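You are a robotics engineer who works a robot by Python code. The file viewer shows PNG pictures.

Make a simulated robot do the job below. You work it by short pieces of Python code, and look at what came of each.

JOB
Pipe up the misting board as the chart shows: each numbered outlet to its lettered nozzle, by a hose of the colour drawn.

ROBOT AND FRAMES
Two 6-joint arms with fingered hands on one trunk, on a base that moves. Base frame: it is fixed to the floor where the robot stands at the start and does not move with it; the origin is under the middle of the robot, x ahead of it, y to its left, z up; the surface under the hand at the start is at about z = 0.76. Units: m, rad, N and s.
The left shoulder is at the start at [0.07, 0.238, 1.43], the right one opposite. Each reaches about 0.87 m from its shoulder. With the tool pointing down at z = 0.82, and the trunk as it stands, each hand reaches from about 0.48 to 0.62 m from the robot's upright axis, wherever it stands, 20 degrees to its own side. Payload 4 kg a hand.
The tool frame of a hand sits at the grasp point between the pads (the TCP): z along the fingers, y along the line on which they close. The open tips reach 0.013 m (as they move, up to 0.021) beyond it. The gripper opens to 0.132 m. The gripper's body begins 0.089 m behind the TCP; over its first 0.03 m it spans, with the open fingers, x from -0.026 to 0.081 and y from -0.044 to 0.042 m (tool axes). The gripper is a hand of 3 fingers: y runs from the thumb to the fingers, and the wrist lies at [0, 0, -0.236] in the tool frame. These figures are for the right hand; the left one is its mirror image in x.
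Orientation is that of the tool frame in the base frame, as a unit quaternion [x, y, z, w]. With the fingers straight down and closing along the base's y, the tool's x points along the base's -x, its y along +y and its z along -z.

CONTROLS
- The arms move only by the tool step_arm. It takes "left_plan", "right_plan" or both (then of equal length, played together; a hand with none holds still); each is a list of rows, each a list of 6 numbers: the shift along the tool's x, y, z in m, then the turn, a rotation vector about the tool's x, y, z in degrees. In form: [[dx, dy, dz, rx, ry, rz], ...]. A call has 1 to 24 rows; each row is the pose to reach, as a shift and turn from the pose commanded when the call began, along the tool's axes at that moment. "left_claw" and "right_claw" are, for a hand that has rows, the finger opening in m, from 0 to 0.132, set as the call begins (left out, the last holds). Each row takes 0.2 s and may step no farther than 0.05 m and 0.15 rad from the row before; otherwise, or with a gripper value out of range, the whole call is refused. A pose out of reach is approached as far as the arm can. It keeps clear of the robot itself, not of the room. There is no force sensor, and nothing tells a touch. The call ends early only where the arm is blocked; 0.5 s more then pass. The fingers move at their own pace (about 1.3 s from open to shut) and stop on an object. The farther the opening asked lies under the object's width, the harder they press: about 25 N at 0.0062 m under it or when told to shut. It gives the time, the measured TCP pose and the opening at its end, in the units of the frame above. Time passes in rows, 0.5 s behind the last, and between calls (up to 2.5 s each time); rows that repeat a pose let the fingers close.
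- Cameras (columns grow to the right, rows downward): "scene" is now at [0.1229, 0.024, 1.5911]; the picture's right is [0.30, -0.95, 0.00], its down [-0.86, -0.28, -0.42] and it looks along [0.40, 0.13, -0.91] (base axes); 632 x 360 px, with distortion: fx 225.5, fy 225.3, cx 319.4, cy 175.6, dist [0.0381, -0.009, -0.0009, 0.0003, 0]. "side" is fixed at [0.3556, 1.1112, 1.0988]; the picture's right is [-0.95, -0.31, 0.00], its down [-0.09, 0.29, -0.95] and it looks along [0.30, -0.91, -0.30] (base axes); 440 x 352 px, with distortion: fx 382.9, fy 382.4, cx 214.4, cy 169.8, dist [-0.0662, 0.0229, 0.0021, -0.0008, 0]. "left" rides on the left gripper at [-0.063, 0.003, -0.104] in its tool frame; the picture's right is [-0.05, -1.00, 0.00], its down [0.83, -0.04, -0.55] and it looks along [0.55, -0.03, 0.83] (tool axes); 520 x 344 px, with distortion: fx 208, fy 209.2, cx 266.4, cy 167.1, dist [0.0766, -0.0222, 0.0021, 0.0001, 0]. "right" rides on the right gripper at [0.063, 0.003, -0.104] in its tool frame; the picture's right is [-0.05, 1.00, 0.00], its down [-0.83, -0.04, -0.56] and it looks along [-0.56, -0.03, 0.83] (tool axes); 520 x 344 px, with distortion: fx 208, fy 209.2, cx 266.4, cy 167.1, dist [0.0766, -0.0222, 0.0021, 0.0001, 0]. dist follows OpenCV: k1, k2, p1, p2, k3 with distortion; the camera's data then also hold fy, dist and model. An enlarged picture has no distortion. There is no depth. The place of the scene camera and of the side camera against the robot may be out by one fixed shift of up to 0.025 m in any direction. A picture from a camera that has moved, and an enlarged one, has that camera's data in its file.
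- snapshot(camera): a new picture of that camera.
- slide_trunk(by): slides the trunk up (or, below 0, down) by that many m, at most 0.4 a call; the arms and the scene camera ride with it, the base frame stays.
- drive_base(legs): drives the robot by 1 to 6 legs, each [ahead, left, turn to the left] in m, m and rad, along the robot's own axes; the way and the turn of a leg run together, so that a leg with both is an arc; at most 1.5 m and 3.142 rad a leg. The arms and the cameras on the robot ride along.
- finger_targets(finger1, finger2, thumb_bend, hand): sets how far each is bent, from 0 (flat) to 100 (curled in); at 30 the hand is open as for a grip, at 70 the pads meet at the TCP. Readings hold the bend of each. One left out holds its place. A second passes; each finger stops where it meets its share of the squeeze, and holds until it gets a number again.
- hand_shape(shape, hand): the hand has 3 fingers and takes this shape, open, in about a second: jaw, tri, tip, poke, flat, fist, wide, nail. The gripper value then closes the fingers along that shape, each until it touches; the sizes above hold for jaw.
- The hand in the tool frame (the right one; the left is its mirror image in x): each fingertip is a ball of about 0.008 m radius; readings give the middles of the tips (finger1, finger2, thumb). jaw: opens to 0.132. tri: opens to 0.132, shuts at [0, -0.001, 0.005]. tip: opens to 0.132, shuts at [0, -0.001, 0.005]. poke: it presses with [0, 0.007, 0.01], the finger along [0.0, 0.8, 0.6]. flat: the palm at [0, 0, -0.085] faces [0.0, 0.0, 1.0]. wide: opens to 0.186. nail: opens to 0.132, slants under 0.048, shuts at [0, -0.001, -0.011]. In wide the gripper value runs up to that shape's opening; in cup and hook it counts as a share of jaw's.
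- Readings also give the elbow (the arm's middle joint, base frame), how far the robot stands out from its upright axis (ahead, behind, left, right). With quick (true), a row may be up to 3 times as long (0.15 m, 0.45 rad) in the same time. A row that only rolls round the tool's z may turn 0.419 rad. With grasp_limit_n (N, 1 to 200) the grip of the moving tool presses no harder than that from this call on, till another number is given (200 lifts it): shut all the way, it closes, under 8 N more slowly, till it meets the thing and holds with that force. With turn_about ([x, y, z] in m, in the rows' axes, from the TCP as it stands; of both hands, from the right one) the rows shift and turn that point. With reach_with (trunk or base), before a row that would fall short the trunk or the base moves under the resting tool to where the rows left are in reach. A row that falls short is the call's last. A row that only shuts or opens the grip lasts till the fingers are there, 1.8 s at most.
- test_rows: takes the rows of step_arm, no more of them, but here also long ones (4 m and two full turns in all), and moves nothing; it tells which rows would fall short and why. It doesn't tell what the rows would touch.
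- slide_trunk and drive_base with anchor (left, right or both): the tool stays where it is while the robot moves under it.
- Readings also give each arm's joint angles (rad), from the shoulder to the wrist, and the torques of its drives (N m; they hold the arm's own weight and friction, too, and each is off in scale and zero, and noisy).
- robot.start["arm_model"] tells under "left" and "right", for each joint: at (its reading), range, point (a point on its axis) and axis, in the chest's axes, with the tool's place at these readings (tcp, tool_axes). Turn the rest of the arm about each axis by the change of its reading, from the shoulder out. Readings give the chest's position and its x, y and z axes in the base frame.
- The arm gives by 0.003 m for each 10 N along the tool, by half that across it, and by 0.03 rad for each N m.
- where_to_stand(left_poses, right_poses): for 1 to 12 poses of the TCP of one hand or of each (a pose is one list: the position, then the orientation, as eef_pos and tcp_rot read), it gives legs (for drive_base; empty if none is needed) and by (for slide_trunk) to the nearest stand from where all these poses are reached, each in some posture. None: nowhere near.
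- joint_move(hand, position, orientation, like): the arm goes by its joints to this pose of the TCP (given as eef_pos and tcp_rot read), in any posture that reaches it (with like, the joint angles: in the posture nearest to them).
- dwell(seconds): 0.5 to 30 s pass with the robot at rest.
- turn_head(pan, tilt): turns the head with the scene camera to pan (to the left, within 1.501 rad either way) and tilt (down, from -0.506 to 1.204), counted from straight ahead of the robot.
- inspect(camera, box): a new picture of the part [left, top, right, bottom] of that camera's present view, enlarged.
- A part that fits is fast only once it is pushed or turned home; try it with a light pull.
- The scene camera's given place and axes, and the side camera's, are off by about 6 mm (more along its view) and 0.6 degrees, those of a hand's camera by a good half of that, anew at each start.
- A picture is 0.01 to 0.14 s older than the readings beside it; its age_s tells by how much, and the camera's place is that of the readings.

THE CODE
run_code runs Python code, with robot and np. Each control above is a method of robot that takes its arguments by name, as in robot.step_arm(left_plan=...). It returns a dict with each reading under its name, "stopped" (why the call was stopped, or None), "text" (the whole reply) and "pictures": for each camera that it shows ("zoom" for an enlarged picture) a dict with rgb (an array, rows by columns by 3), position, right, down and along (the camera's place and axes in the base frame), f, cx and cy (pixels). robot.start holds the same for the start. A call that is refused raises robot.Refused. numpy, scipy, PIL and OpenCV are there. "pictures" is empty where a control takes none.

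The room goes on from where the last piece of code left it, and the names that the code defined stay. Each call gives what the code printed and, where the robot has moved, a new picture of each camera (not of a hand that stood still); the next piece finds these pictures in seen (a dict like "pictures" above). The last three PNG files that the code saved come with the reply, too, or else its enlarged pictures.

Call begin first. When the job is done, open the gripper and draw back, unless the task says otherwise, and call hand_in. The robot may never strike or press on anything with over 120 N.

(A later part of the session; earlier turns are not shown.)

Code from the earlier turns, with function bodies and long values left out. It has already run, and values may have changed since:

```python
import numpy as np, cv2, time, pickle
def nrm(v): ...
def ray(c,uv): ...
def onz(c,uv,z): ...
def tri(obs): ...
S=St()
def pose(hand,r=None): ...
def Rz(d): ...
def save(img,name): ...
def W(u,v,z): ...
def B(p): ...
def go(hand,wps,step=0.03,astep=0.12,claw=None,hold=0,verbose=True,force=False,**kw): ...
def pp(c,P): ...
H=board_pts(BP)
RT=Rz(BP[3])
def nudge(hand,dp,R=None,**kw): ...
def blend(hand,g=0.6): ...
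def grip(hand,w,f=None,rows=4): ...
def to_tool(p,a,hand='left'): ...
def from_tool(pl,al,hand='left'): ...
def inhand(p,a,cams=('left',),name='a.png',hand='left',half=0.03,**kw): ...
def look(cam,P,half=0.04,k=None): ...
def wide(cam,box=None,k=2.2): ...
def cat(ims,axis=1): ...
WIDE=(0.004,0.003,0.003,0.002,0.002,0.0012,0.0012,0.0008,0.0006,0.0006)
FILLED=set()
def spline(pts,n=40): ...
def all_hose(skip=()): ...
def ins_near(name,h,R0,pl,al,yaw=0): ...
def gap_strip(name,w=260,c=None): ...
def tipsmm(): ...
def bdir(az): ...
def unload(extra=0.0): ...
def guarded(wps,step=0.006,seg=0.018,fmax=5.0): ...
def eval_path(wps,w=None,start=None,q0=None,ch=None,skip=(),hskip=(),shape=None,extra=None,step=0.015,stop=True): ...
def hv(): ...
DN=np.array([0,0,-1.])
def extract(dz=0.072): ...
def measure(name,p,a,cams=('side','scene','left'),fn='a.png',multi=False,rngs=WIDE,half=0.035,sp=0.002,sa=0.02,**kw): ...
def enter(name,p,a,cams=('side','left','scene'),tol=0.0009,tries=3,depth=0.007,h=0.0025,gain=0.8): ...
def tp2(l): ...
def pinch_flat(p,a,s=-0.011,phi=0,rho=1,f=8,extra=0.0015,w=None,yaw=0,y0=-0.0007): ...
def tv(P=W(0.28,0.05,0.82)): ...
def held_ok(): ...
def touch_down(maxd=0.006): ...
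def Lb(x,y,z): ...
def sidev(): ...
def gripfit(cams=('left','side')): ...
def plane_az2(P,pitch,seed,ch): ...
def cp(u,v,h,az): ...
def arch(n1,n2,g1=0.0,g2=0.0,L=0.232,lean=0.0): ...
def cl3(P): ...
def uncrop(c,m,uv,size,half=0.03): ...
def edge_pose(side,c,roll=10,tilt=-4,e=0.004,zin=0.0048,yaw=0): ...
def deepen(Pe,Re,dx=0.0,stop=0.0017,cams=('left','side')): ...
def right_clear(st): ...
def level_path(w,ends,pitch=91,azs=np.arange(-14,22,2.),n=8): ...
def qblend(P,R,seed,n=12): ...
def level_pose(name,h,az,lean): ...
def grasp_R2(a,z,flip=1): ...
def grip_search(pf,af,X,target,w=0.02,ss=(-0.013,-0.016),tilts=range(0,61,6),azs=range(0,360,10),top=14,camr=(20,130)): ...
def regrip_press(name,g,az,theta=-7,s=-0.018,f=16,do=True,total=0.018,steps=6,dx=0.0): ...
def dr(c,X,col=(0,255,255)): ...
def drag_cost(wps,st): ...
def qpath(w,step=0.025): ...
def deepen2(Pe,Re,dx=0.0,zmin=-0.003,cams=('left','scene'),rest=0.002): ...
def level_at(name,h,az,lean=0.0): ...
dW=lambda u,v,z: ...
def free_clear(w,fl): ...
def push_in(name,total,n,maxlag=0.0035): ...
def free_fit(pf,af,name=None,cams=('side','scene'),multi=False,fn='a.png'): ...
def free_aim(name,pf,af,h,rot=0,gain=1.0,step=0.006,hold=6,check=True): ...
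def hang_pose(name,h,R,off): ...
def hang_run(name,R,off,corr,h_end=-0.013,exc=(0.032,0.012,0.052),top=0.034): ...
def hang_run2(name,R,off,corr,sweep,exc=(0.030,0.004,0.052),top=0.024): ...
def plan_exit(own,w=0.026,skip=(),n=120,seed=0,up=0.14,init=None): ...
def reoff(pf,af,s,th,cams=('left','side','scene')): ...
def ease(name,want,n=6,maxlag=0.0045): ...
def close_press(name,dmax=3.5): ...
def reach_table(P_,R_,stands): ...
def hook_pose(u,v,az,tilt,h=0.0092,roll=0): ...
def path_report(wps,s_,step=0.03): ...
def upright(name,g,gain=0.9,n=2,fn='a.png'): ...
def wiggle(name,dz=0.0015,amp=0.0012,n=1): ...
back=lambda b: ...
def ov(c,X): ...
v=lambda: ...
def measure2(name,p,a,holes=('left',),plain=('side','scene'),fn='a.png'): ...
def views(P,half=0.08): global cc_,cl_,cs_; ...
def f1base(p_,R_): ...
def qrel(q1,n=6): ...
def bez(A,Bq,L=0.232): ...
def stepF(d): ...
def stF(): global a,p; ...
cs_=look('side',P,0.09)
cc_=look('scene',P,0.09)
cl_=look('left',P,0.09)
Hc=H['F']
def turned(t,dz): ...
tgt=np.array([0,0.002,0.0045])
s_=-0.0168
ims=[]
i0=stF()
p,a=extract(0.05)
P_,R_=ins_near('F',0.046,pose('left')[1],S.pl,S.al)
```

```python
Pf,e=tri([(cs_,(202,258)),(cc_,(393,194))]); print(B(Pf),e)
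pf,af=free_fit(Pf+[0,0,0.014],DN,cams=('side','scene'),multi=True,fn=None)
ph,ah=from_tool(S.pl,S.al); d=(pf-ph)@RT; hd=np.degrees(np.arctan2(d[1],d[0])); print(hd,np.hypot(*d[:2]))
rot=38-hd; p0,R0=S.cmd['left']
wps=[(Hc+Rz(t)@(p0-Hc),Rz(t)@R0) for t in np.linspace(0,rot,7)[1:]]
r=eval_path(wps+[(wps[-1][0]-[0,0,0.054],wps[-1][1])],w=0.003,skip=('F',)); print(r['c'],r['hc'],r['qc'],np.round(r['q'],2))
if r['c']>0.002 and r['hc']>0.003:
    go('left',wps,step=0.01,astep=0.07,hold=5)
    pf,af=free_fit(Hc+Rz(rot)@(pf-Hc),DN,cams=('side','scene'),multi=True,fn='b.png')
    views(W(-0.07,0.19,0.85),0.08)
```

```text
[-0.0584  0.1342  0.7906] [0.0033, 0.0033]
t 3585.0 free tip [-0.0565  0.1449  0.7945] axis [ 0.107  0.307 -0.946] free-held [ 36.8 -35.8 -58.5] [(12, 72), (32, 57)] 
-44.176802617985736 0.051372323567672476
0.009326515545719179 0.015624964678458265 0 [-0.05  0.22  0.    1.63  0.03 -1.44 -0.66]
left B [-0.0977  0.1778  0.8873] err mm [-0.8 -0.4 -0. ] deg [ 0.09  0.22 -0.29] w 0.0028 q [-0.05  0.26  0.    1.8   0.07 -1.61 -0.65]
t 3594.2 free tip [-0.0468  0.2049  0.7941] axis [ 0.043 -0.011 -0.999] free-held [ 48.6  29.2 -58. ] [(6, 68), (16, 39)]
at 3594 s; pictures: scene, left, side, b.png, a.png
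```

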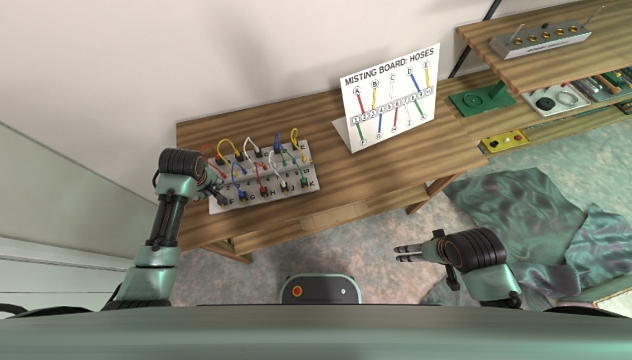

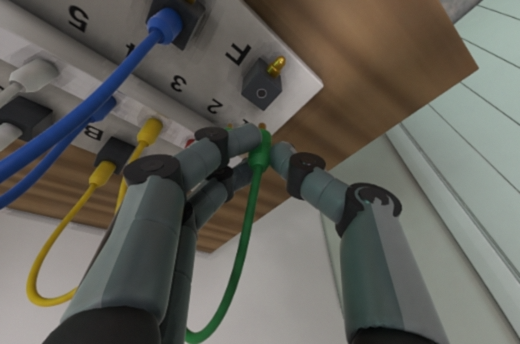

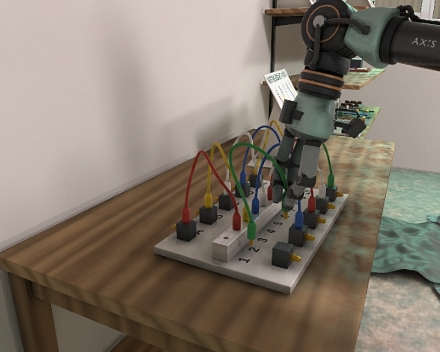

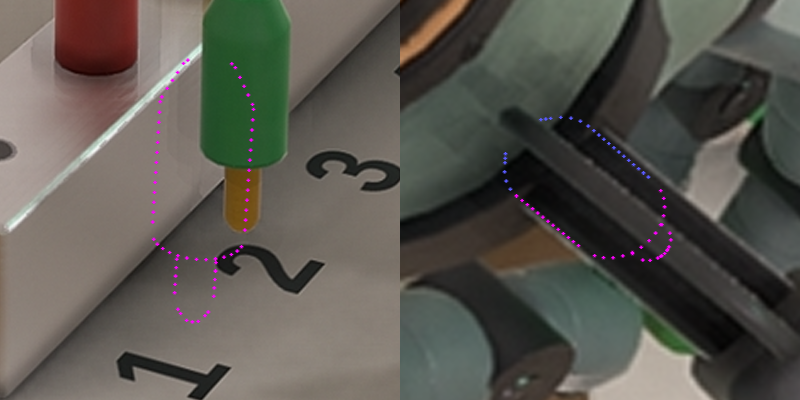

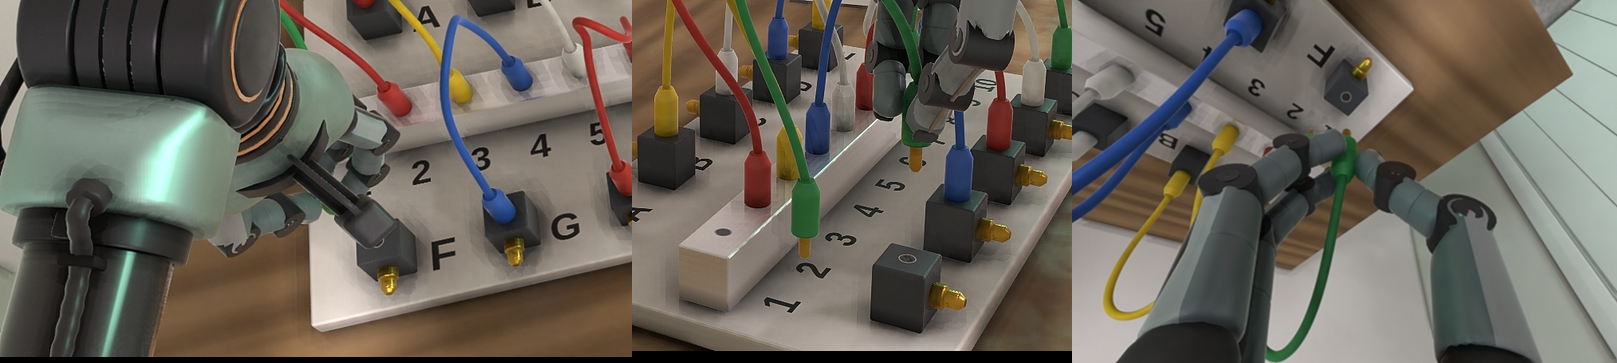

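```python
ph,ah=from_tool(S.pl,S.al)
for z in (0.792,0.796,0.800,0.804,0.808):
    P=onz(cs_,(805-632,257),z); d=(P-ph)@RT; print(z,B(P),'r %.1f az %.0f'%(np.hypot(*d[:2])*1000,np.degrees(np.arctan2(d[1],d[0]))),np.round(pp(cl_,np.array([P,P+[0,0,0.014]])),0).tolist())
c=look('left',W(-0.05,0.19,0.80),0.04); im=c['rgb'].copy()
for z in (0.792,0.796,0.800,0.804,0.808):
    P=onz(cs_,(805-632,257),z); q=pp(c,P[None])[0]; cv2.circle(im,(int(q[0]),int(q[1])),2,(255,0,255),-1)
save(im,'a.png')
```

```text
0.792 [-0.0424  0.1722  0.792 ] r 53.7 az -4 [[236.0, 128.0], [234.0, 138.0]]
0.796 [-0.0449  0.1791  0.796 ] r 51.1 az 4 [[244.0, 133.0], [242.0, 142.0]]
0.8 [-0.0475  0.186   0.8   ] r 49.4 az 12 [[251.0, 137.0], [250.0, 147.0]]
0.804 [-0.0501  0.1928  0.804 ] r 48.8 az 20 [[259.0, 142.0], [258.0, 152.0]]
0.808 [-0.0527  0.1997  0.808 ] r 49.3 az 29 [[266.0, 146.0], [266.0, 156.0]]
at 3594 s; pictures: a.png
```

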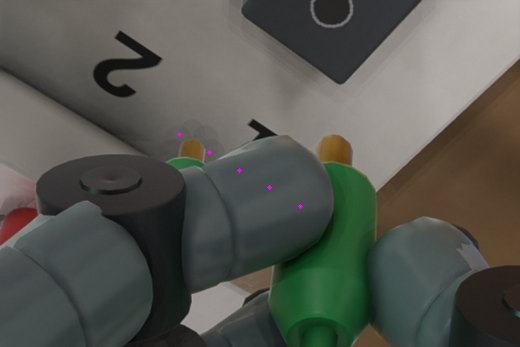

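```python
def free_az(verbose=True):
    c=look('side',W(-0.06,0.19,0.81),0.05); save(cat([c['rgb'],look('left',W(-0.055,0.195,0.80),0.05)['rgb'],look('scene',W(-0.055,0.195,0.81),0.05)['rgb']]),'a.png'); return c
p0,R0=S.cmd['left']
wps=[(Hc+Rz(t)@(p0-Hc),Rz(t)@R0) for t in (13,26,39)]
r=eval_path(wps,w=0.003,skip=('F',)); print(r['c'],r['hc'],r['qc'],np.round(r['q'],2))
for t in (0,15,30,39):
    P_,R_=Hc+Rz(t)@(p0-Hc)-[0,0,0.054],Rz(t)@R0; print(t,clearance(P_,R_,sp=hand_spheres(0.022),skip=('F',)),hose_clear(P_,R_,all_hose(),sp=hand_spheres(0.003)),hose_clear(P_,R_,all_hose(),sp=hand_spheres(0.022)))
if r['hc']>0.004:
    go('left',wps,step=0.01,astep=0.06,hold=6)
    c=free_az(); print(tipsmm())
```

```text
0.06332728052120905 0.02286979338820929 0 [ 0.06  0.2   0.    1.68 -0.04 -1.75 -0.03]
0 (np.float64(0.011304374430022402), 15) 0.015624964678458265 0.012963585960644513
15 (np.float64(0.010843297227566585), 15) 0.018829528152686934 0.017914842259970417
30 (np.float64(0.010227867986082564), 14) 0.02294800250045008 0.02294800250045008
39 (np.float64(0.009629810750122487), 14) 0.023904416888752212 0.023904416888752212
left B [-0.0972  0.1762  0.8877] err mm [ 0.5 -0.3  0.4] deg [ 0.29 -0.02 -0.33] w 0.0028 q [ 0.06  0.19  0.    1.69 -0.05 -1.76 -0.03]
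[[-12.1, 10.4, 5.5], [12.2, 8.5, 5.7], [0.0, -11.8, 3.3]]
at 3598 s; pictures: scene, left, side, a.png
```

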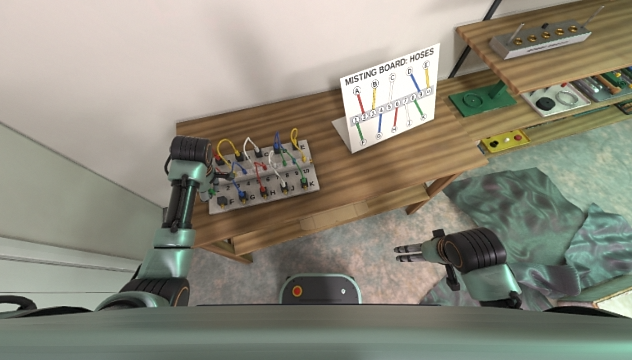

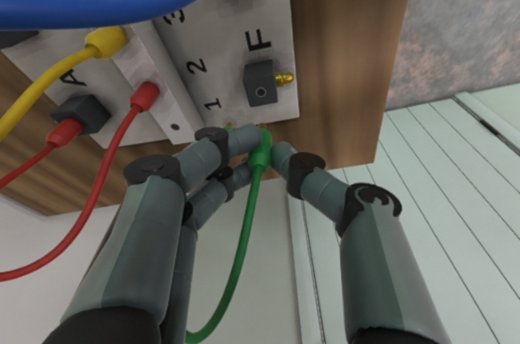

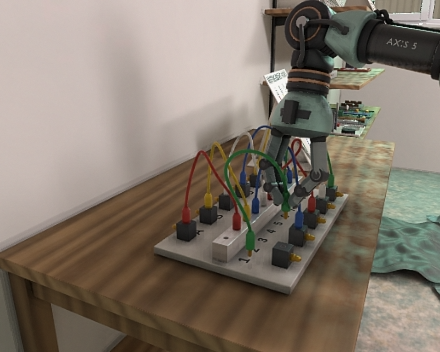

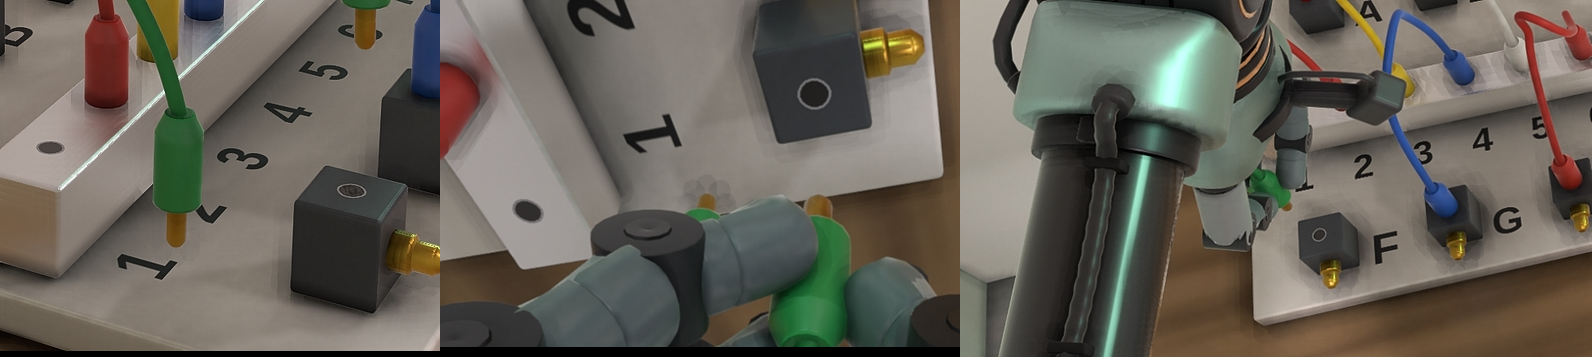

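```python
cl2=look('left',W(-0.055,0.195,0.80),0.05)
Pf,e=tri([(c,(176,246)),(cl2,(707-440,194))]); print(B(Pf),e)
p,a=from_tool(S.pl,S.al); p,a=inhand(p,a,cams=('side','left'),name=None,rngs=WIDE)
cw=wide('left',k=1.0); save(cat([ov(cw,HOSES['4']),ov(look('scene',W(-0.07,0.11,0.88),0.08),HOSES['4']),ov(look('side',W(-0.07,0.11,0.88),0.08),HOSES['4'])]),'a.png')
```

```text
[-0.0531  0.207   0.7936] [0.0005, 0.0005]
plug B [-0.096   0.1767  0.866 ] axis [-0.044  0.016 -0.999] inl [(47, 53), (18, 40)] shift [[0.8, -0.4]]
tool p [-4.4  1.3 21.2] a [-0.235  -0.0327  0.9715] theta 13.7 z at x=0: 3.0
tips s [-13.8 -19.2 -18. ] r [14.1 14.1 13.7]
at 3598 s; pictures: a.png
```

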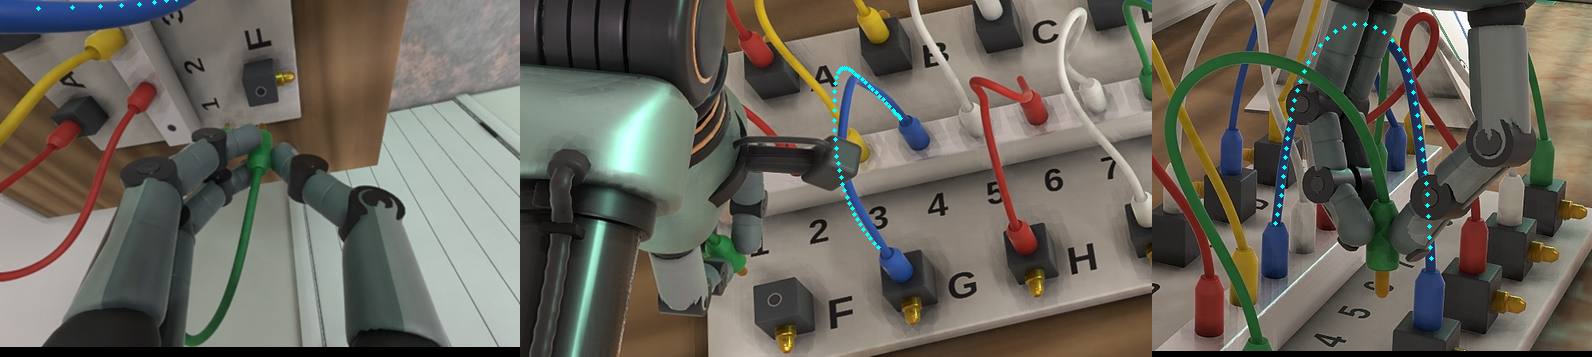

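```python
P1,R1=ins_near('F',0.040,pose('left')[1],S.pl,S.al)
go('left',(P1,R1),step=0.004,astep=0.03,hold=5)
i0=look('side',W(-0.06,0.19,0.81),0.05)['rgb']
go('left',(P1-[0,0,0.035],R1),step=0.004,hold=3)
i1=look('side',W(-0.06,0.19,0.81),0.05)['rgb']
p,a=from_tool(S.pl,S.al); p,a,e=measure('F',p,a,cams=('side','left'))
save(cat([i0,i1]),'b.png')
```

```text
left B [-0.0961  0.1749  0.8819] err mm [ 1.1 -1.2  0.2] deg [0.13 0.04 0.11] w 0.0028 q [ 0.03  0.19  0.    1.7  -0.05 -1.7  -0.01]
left B [-0.098   0.1749  0.8468] err mm [-0.9 -1.2  0.1] deg [0.13 0.04 0.11] w 0.0028 q [ 0.03  0.17  0.    1.6  -0.07 -1.59 -0.01]
tip-hole mm [ 1.27 -2.02  5.5 ] axis [-0.     0.002] vs hand [ 2.1 -0.9  0.4] [(42, 50), (27, 44)] [1, 1]
at 3602 s; pictures: scene, left, side, a.png, b.png
```

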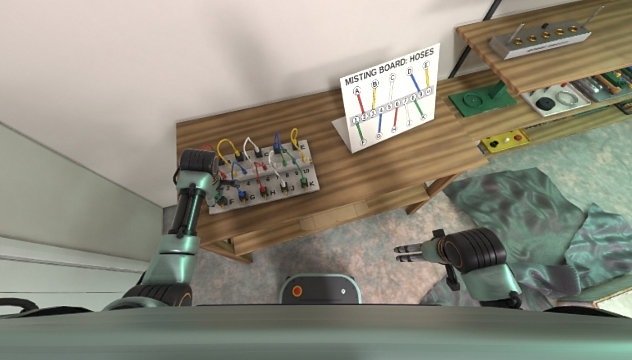

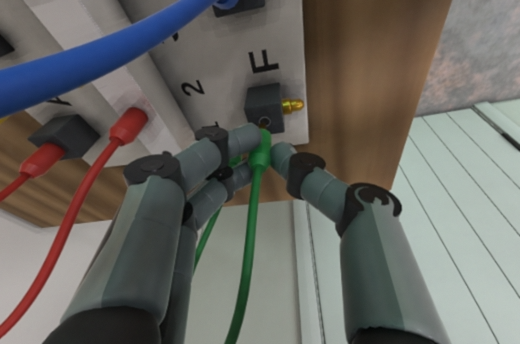

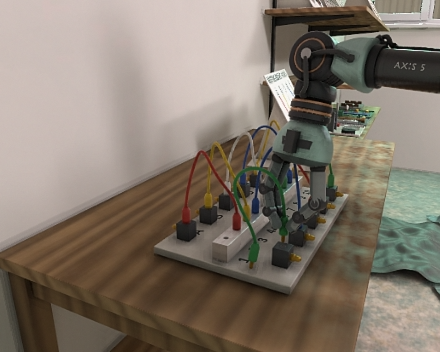

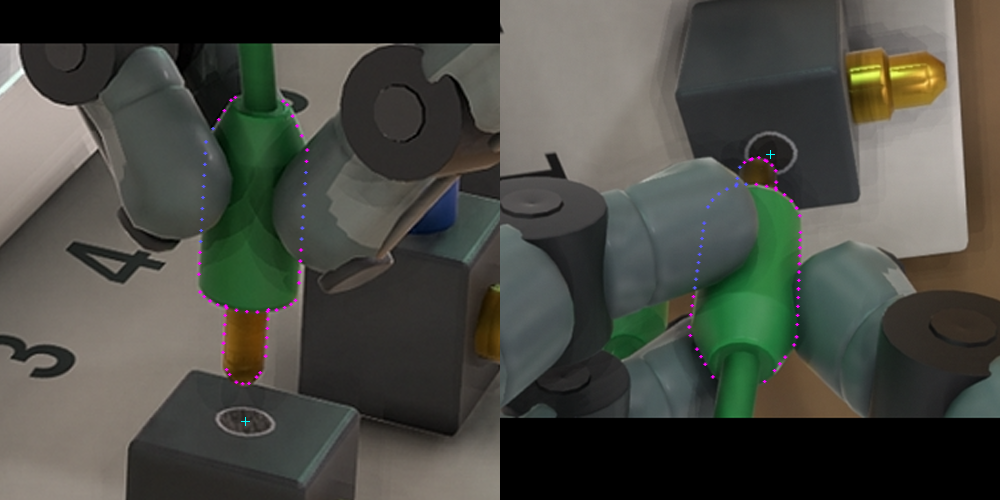

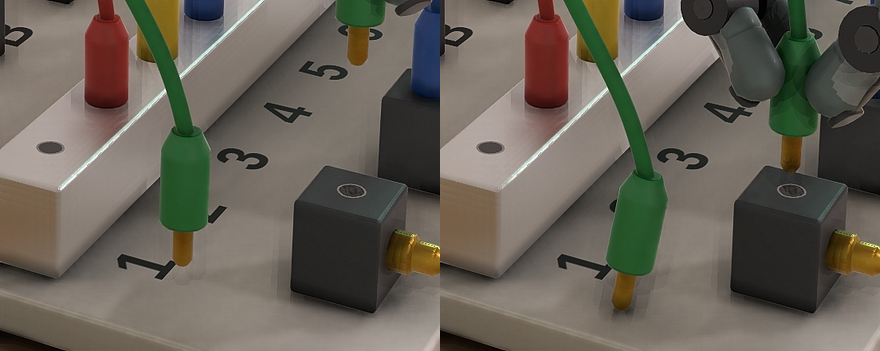

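```python
g,p,a=enter('F',p,a,cams=('side','left'),depth=0.0075)
save(look('side',W(-0.06,0.19,0.81),0.05)['rgb'],'b.png')
```

```text
tip-hole mm [0.84 0.17 2.09] axis [0.003 0.007] vs hand [ 0.7 -0.3  0.3] [(43, 50), (29, 42)] [1, 0]
lag change 2.4 gap by the hand 8.9 [[-12.1, 10.4, 5.5], [12.4, 8.0, 5.2], [0.0, -10.2, 4.1]]
at 3605 s; pictures: scene, left, side, a.png, b.png
```

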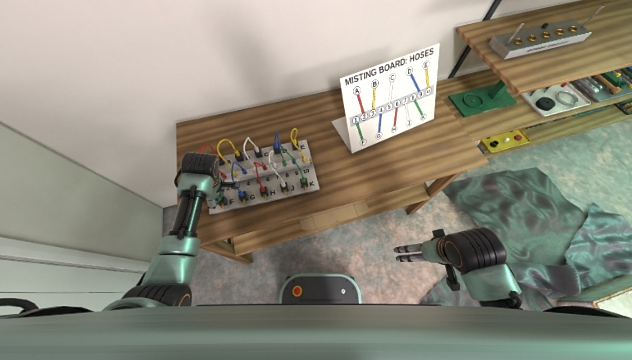

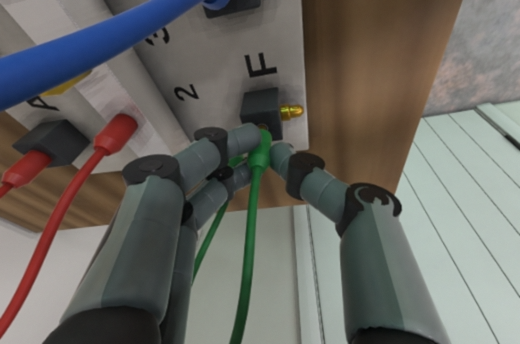

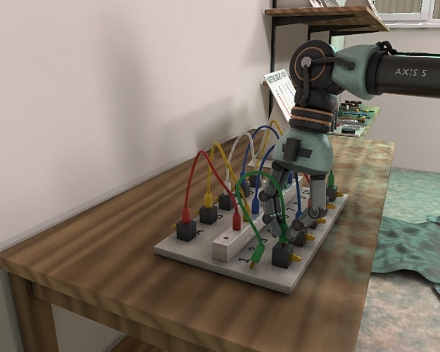

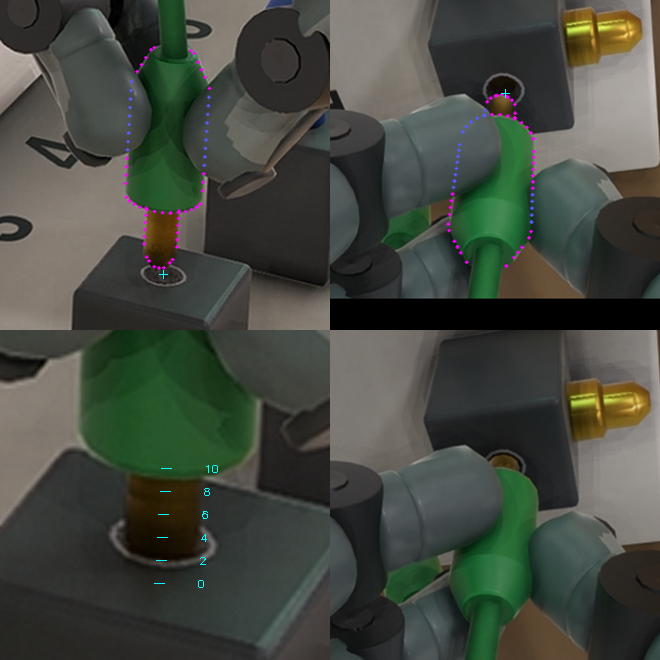

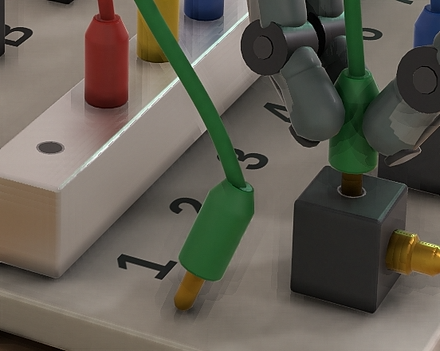

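```python
unload()
cs_=look('side',W(-0.06,0.19,0.81),0.05); cl_=look('left',W(-0.062,0.2,0.80),0.04); cc_=look('scene',W(-0.062,0.2,0.80),0.05)
Pt=onz(cs_,(182,306),0.778); print(B(Pt))
best=None
for vv in (-0.3,-0.15,0,0.15,0.3):
    o_,d_=ray(cs_,(241,188))
    # rear lies 39 mm from the centre of the pin's round tip
    b_=(o_-Pt)@d_; c_=(o_-Pt)@(o_-Pt)-0.039**2; disc=b_*b_-c_
    if disc<0: print('no',disc); break
for sg in(-1,1):
    Pr=o_+d_*(-b_+sg*np.sqrt(max(disc,0))); print(B(Pr),nrm(Pt-Pr)@RT)
save(cat([cs_['rgb'],cl_['rgb'],cc_['rgb']]),'a.png')
```

```text
[-0.0579  0.2123  0.778 ]
[-0.0704  0.2014  0.8133] [ 0.3199  0.2789 -0.9055]
[-0.0639  0.1825  0.8025] [ 0.1543  0.7632 -0.6274]
at 3606 s; pictures: scene, side, a.png
```

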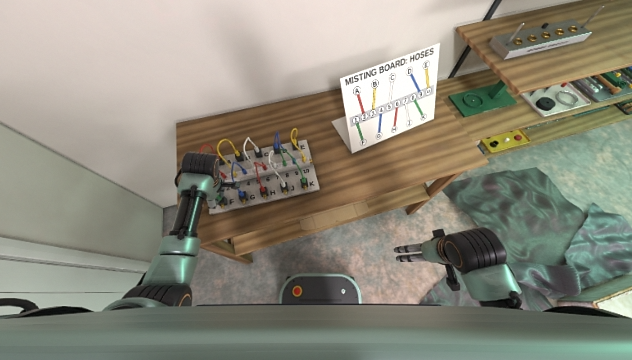

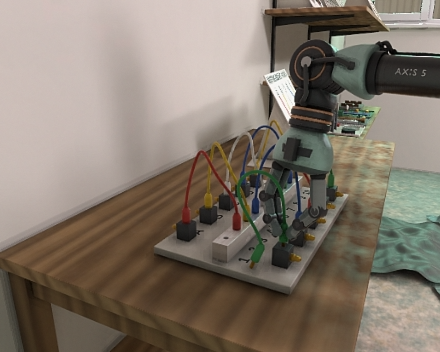

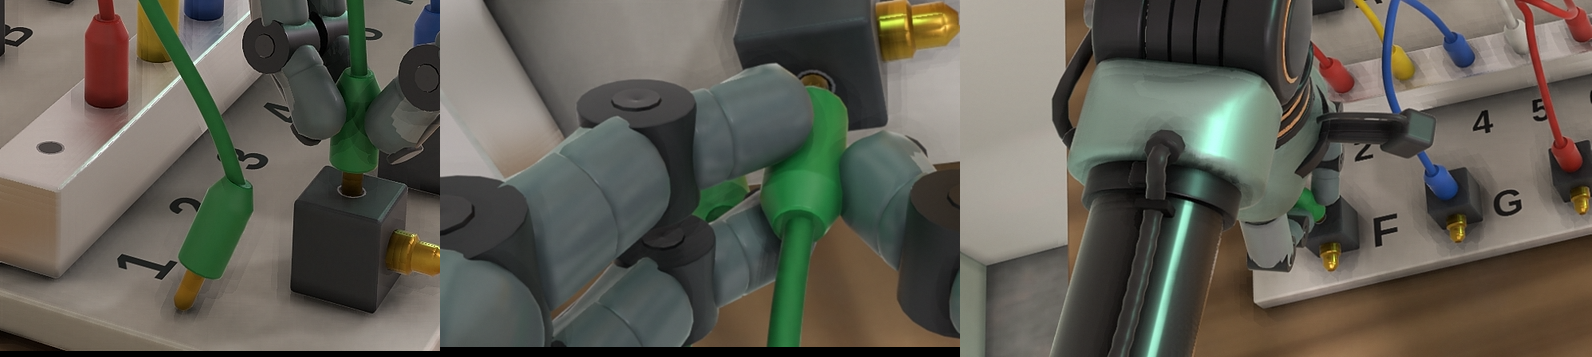

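```python
p,a=extract(0.046)
P1,R1=ins_near('F',0.042,pose('left')[1],S.pl,S.al); d40=bdir(38)
go('left',(P1-d40*0.013,R1),step=0.004,astep=0.03,hold=6)
cs_=look('side',W(-0.06,0.19,0.81),0.05); cl_=look('left',W(-0.062,0.2,0.80),0.05); cc_=look('scene',W(-0.062,0.2,0.80),0.05)
save(cat([cs_['rgb'],cl_['rgb'],cc_['rgb']]),'a.png'); print(tipsmm())
```

```text
plug B [-0.0957  0.1784  0.8615] axis [ 0.001  0.022 -1.   ] inl [(45, 53), (23, 38), (16, 31)] shift [[-0.0, -0.4], [-0.4, 0.1]]
tool p [-4.2  2.4 21.6] a [-0.2164 -0.0399  0.9755] theta 12.7 z at x=0: 2.8
tips s [-14.3 -18.8 -17.4] r [13.4 14.1 13.3]
left B [-0.1071  0.1693  0.8826] err mm [ 1.9  0.2 -1.3] deg [ 0.22  0.12 -0.  ] w 0.0024 q [-0.    0.18  0.    1.75 -0.04 -1.71 -0.  ]
[[-12.1, 10.4, 5.5], [12.4, 9.0, 6.2], [0.0, -10.2, 4.1]]
at 3612 s; pictures: scene, left, side, a.png
```

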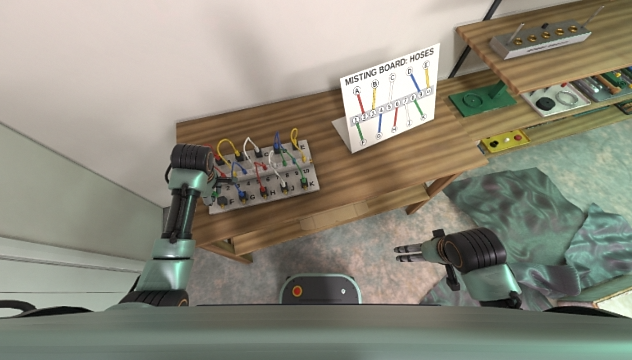

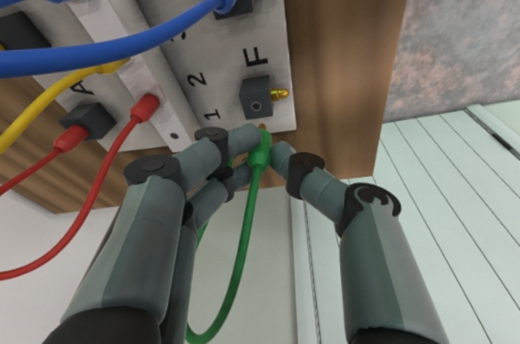

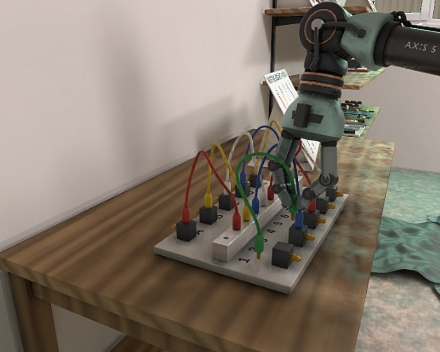

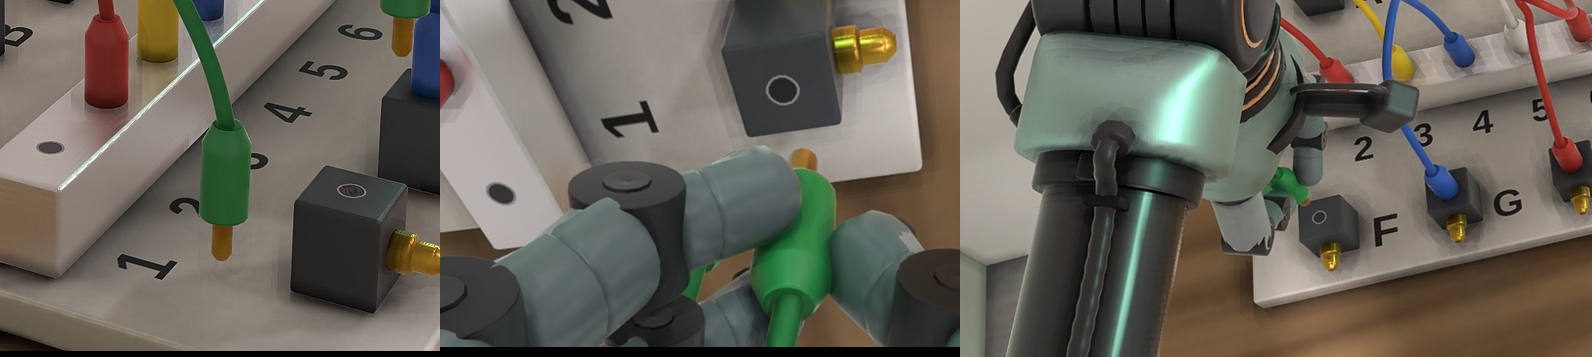

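```python
print(B(onz(cs_,(221,260),0.790)),B(onz(cs_,(221,260),0.788)))
p0,R0=S.cmd['left']; ims=[]
go('left',(p0-[0,0,0.019],R0),step=0.004,hold=2,verbose=False); ims.append(look('side',W(-0.06,0.19,0.81),0.05)['rgb'])
go('left',(P1-[0,0,0.037]+dW(-0.001,0.001,0),R1),step=0.003,hold=3); ims.append(look('side',W(-0.06,0.19,0.81),0.05)['rgb'])
p,a=from_tool(S.pl,S.al); p,a,e=measure('F',p,a,cams=('side','left'))
save(cat(ims),'b.png')
```

```text
[-0.0658  0.203   0.79  ] [-0.0647  0.1998  0.788 ]
left B [-0.0982  0.178   0.8474] err mm [1.2 0.4 0.5] deg [ 0.21 -0.04 -0.02] w 0.0027 q [ 0.01  0.19  0.    1.62 -0.03 -1.59 -0.  ]
tip-hole mm [-0.92  1.25  5.8 ] axis [0.    0.007] vs hand [-1.1 -0.4  0.4] [(41, 50), (16, 38)] [1, 1]
at 3616 s; pictures: scene, left, side, a.png, b.png
```

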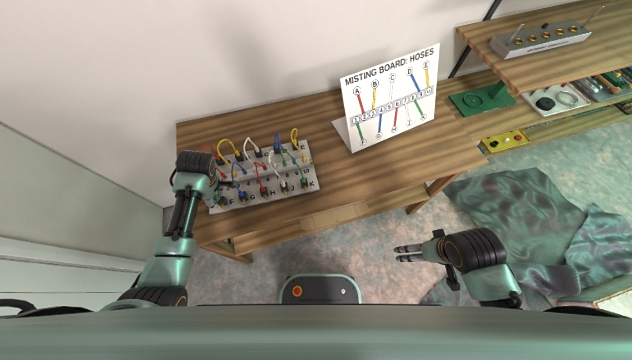

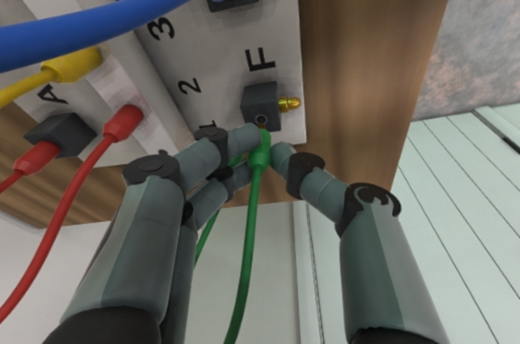

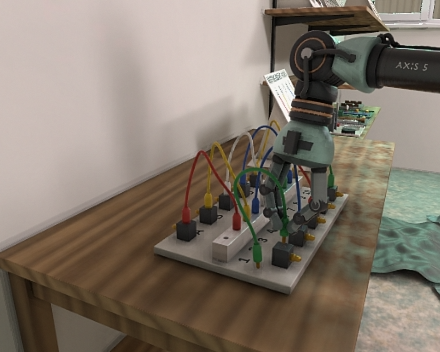

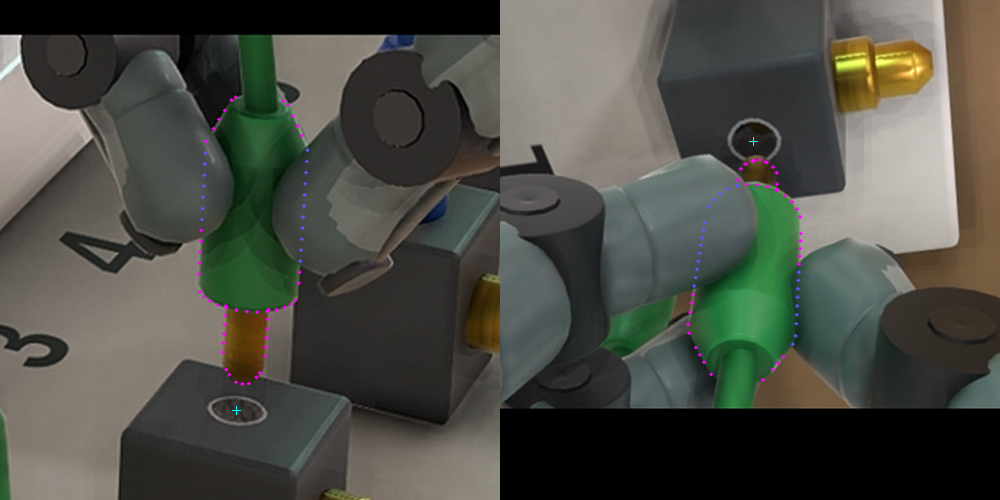

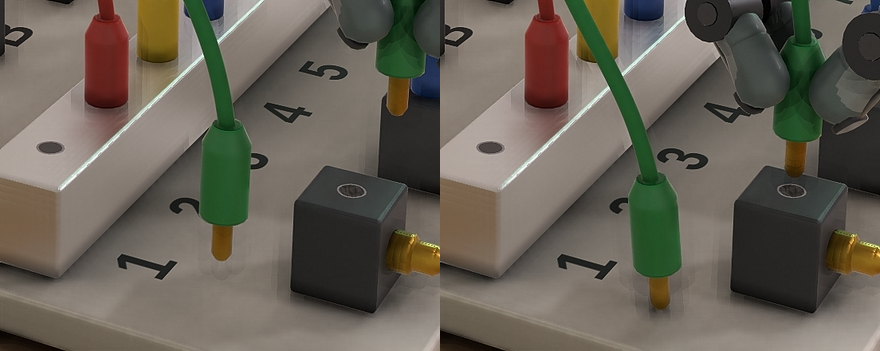

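```python
g,p,a=enter('F',p,a,cams=('side','left'),depth=0.006)
ims=[look('side',W(-0.06,0.19,0.81),0.05)['rgb']]
ims.append(wiggle('F',0.002,0.001)); ims.append(look('side',W(-0.06,0.19,0.81),0.05)['rgb'])
save(cat(ims),'b.png')
```

```text
tip-hole mm [ 0.61 -1.54  1.94] axis [ 0.006 -0.015] vs hand [ 0.7 -0.9  1.2] [(39, 46), (30, 39)] [1, 1]
tip-hole mm [0.66 0.12 2.16] axis [ 0.008 -0.002] vs hand [-0.8  0.2  0.6] [(44, 48), (17, 37)] [1, 1]
lag change 1.3 gap by the hand 9.3 [[-12.1, 10.4, 5.5], [12.5, 8.4, 5.8], [0.0, -10.2, 4.1]]
moved 1.8 lag [1.  0.3 0.8] [[-12.1, 10.4, 5.5], [12.5, 8.4, 5.8], [0.0, -10.2, 4.1]]
at 3622 s; pictures: scene, left, side, a.png, b.png
```

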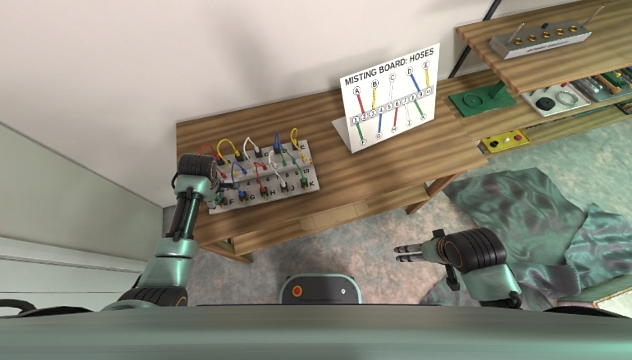

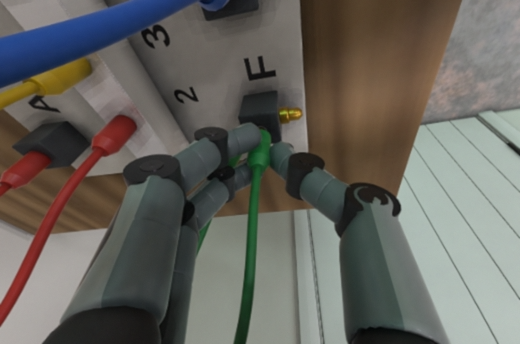

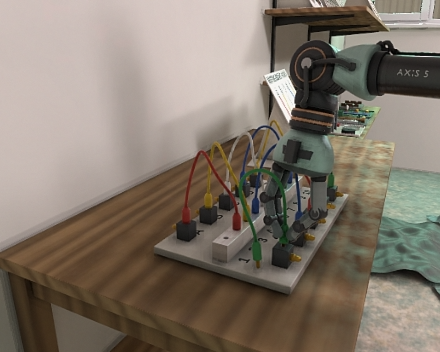

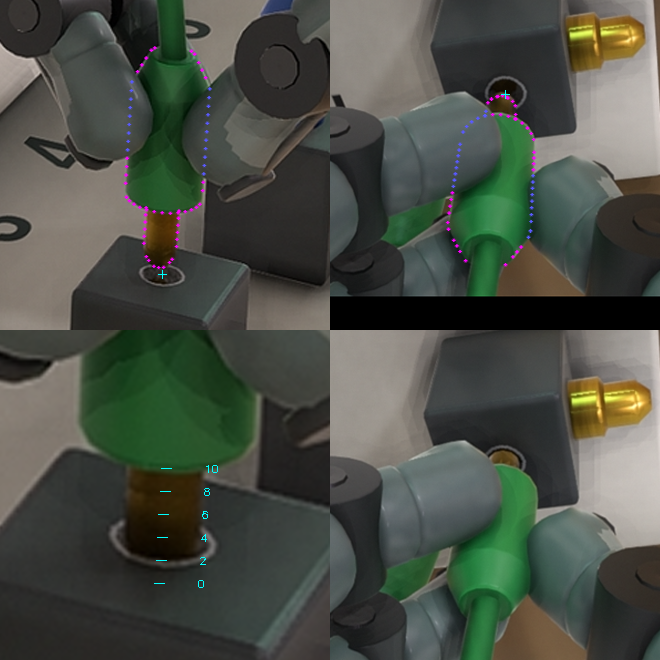

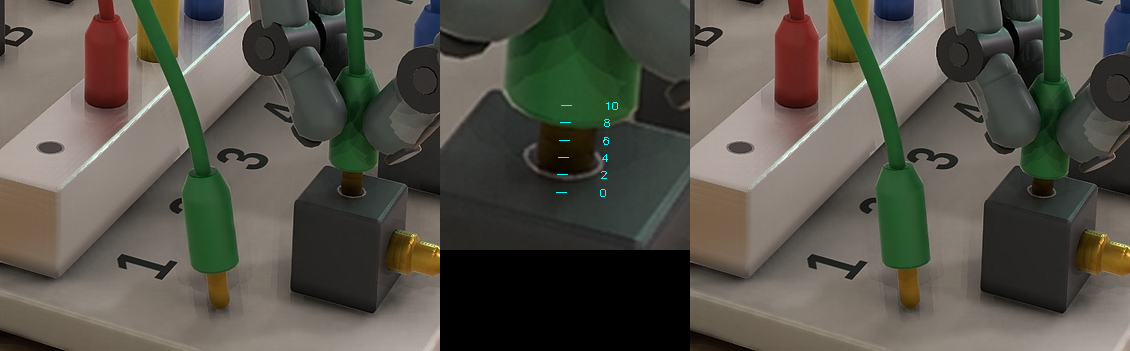

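```python
im=wiggle('F',0.0015,0.0008); unload()
P=W(-0.055,0.2,0.865)
cs_=look('side',P,0.085); cl_=wide('left',k=1.05); cc_=look('scene',P,0.085)
save(cat([cs_['rgb'],cl_['rgb'],cc_['rgb'],gap_strip('F',250)]),'a.png')
```

```text
moved 1.6 lag [ 1.2 -0.1  0.7] [[-12.1, 10.4, 5.5], [12.5, 8.4, 5.8], [0.0, -10.2, 4.1]]
at 3625 s; pictures: scene, side, a.png
```

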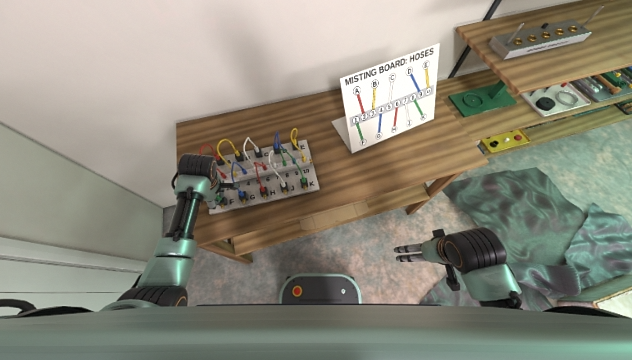

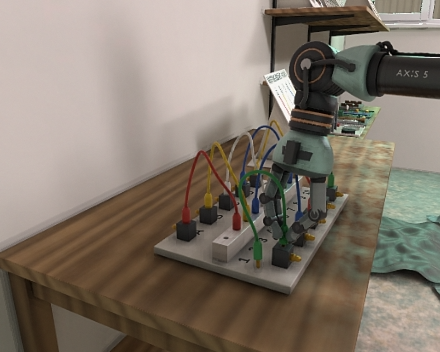

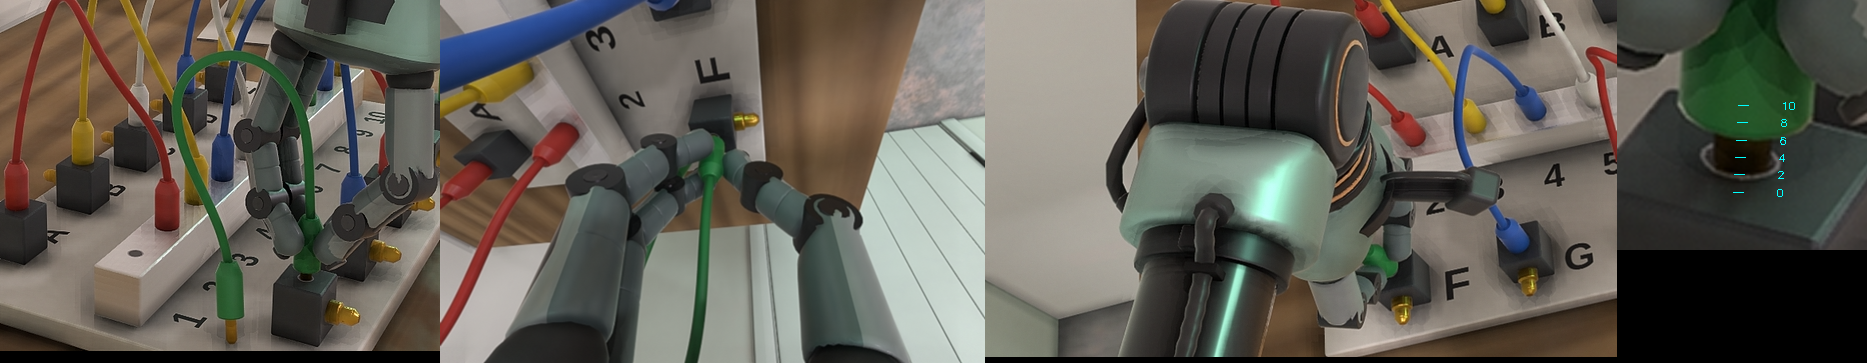

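```python
px=spline(np.c_[np.array([(310,217),(309,170),(303,110),(280,72),(240,56),(200,68),(180,110),(192,170),(216,220),(226,260)],float),np.zeros(10)],48)[:,:2]
def plane_hose(az,lean=0.0):
    n=nrm(np.cross(bdir(az),[0,0,1.])+[0,0,lean]); P0=H['F']+[0,0,0.02]; out=[]
    for q in px:
        o_,d_=ray(cs_,q); out.append(o_+d_*((P0-o_)@n)/(d_@n))
    return np.array(out)
im=cl_['rgb'].copy()
for az,col in((35,(255,0,255)),(45,(0,255,255)),(55,(255,255,0))):
    Y=plane_hose(az); print(az,np.round(B(Y[[0,20,30,-1]]),3).tolist(),np.linalg.norm(np.diff(Y,axis=0),axis=1).sum())
    for q in pp(cl_,Y): cv2.circle(im,(int(q[0]),int(q[1])),1,col,-1)
print(B(onz(cs_,(231,342),0.7755)))
save(cv2.resize(im,None,fx=1.6,fy=1.6),'a.png')
```

```text
35 [[-0.096, 0.176, 0.84], [-0.066, 0.195, 0.925], [-0.039, 0.212, 0.901], [-0.06, 0.198, 0.818]] 0.23316936006283234
45 [[-0.095, 0.176, 0.84], [-0.068, 0.201, 0.928], [-0.044, 0.223, 0.905], [-0.063, 0.206, 0.822]] 0.23635656501637747
55 [[-0.095, 0.176, 0.84], [-0.07, 0.208, 0.93], [-0.049, 0.236, 0.91], [-0.066, 0.214, 0.827]] 0.24209670997573954
[-0.0659  0.2031  0.7755]
at 3625 s; pictures: a.png
```

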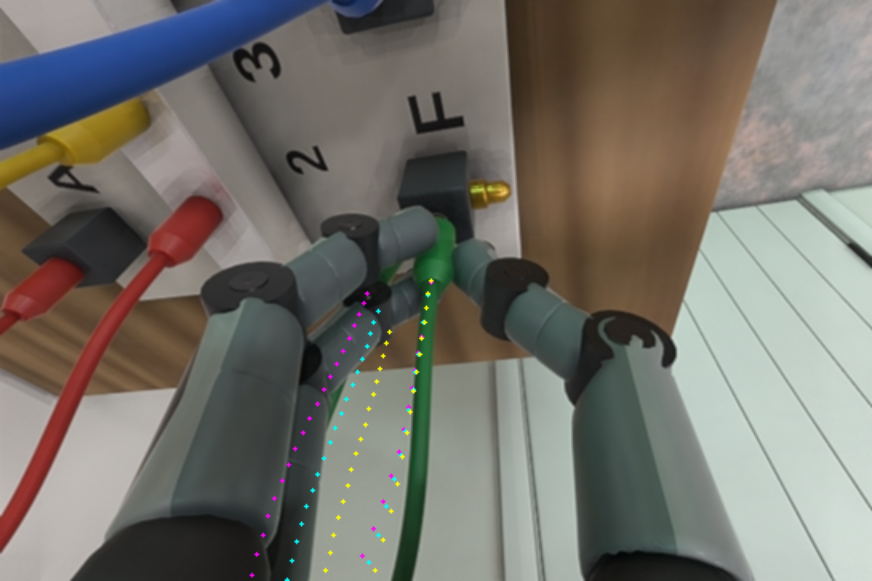

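```python
own=plane_hose(44); FILLED.add('F')
ex=plan_exit(own,w=0.024,skip=('F',),n=150,up=0.15)
for p_,R_ in ex: print(np.round(B(p_),3),np.round(np.degrees(np.arctan2(*(-R_[:,0]@RT)[[1,0]]))))
sp=hand_spheres(0.024); print('start hoses',hose_clear(*pose('left'),own[4:],sp=sp),hose_clear(*pose('left'),all_hose(),sp=sp))
```

```text
exit hoses 8.9 clear 17.2 qe 0.0000 [ 0.002 -0.006  0.002 -0.002 -0.026 -0.001 -0.002  0.006 -0.   ]
[-0.096  0.172  0.851] -104.0
[-0.1    0.153  0.893] -107.0
[-0.1    0.184  0.983] -106.0
start hoses 0.011753681177104217 0.02919024926527852
at 3625 s; pictures: none, as the robot has not moved
```

```python
grip('left',0.024,rows=5); blend('left',0.5)
ex[2]=(W(-0.108,0.165,0.983),ex[2][1])
print('lag',guarded(ex,step=0.01,seg=0.03))
P=W(-0.06,0.2,0.86)
cs_=look('side',P,0.085); cl_=look('left',P,0.085); cc_=look('scene',P,0.085)
save(cat([cs_['rgb'],cl_['rgb'],cc_['rgb'],gap_strip('F',250)]),'a.png')
```

```text
grip 0.0235 [62.0, 63.0, 63.0] [[-12.0, 20.8, 3.9], [11.5, 20.5, 5.4], [-0.2, -21.5, 4.9]]
lag 0.00262670203380813
at 3635 s; pictures: scene, left, side, a.png
```

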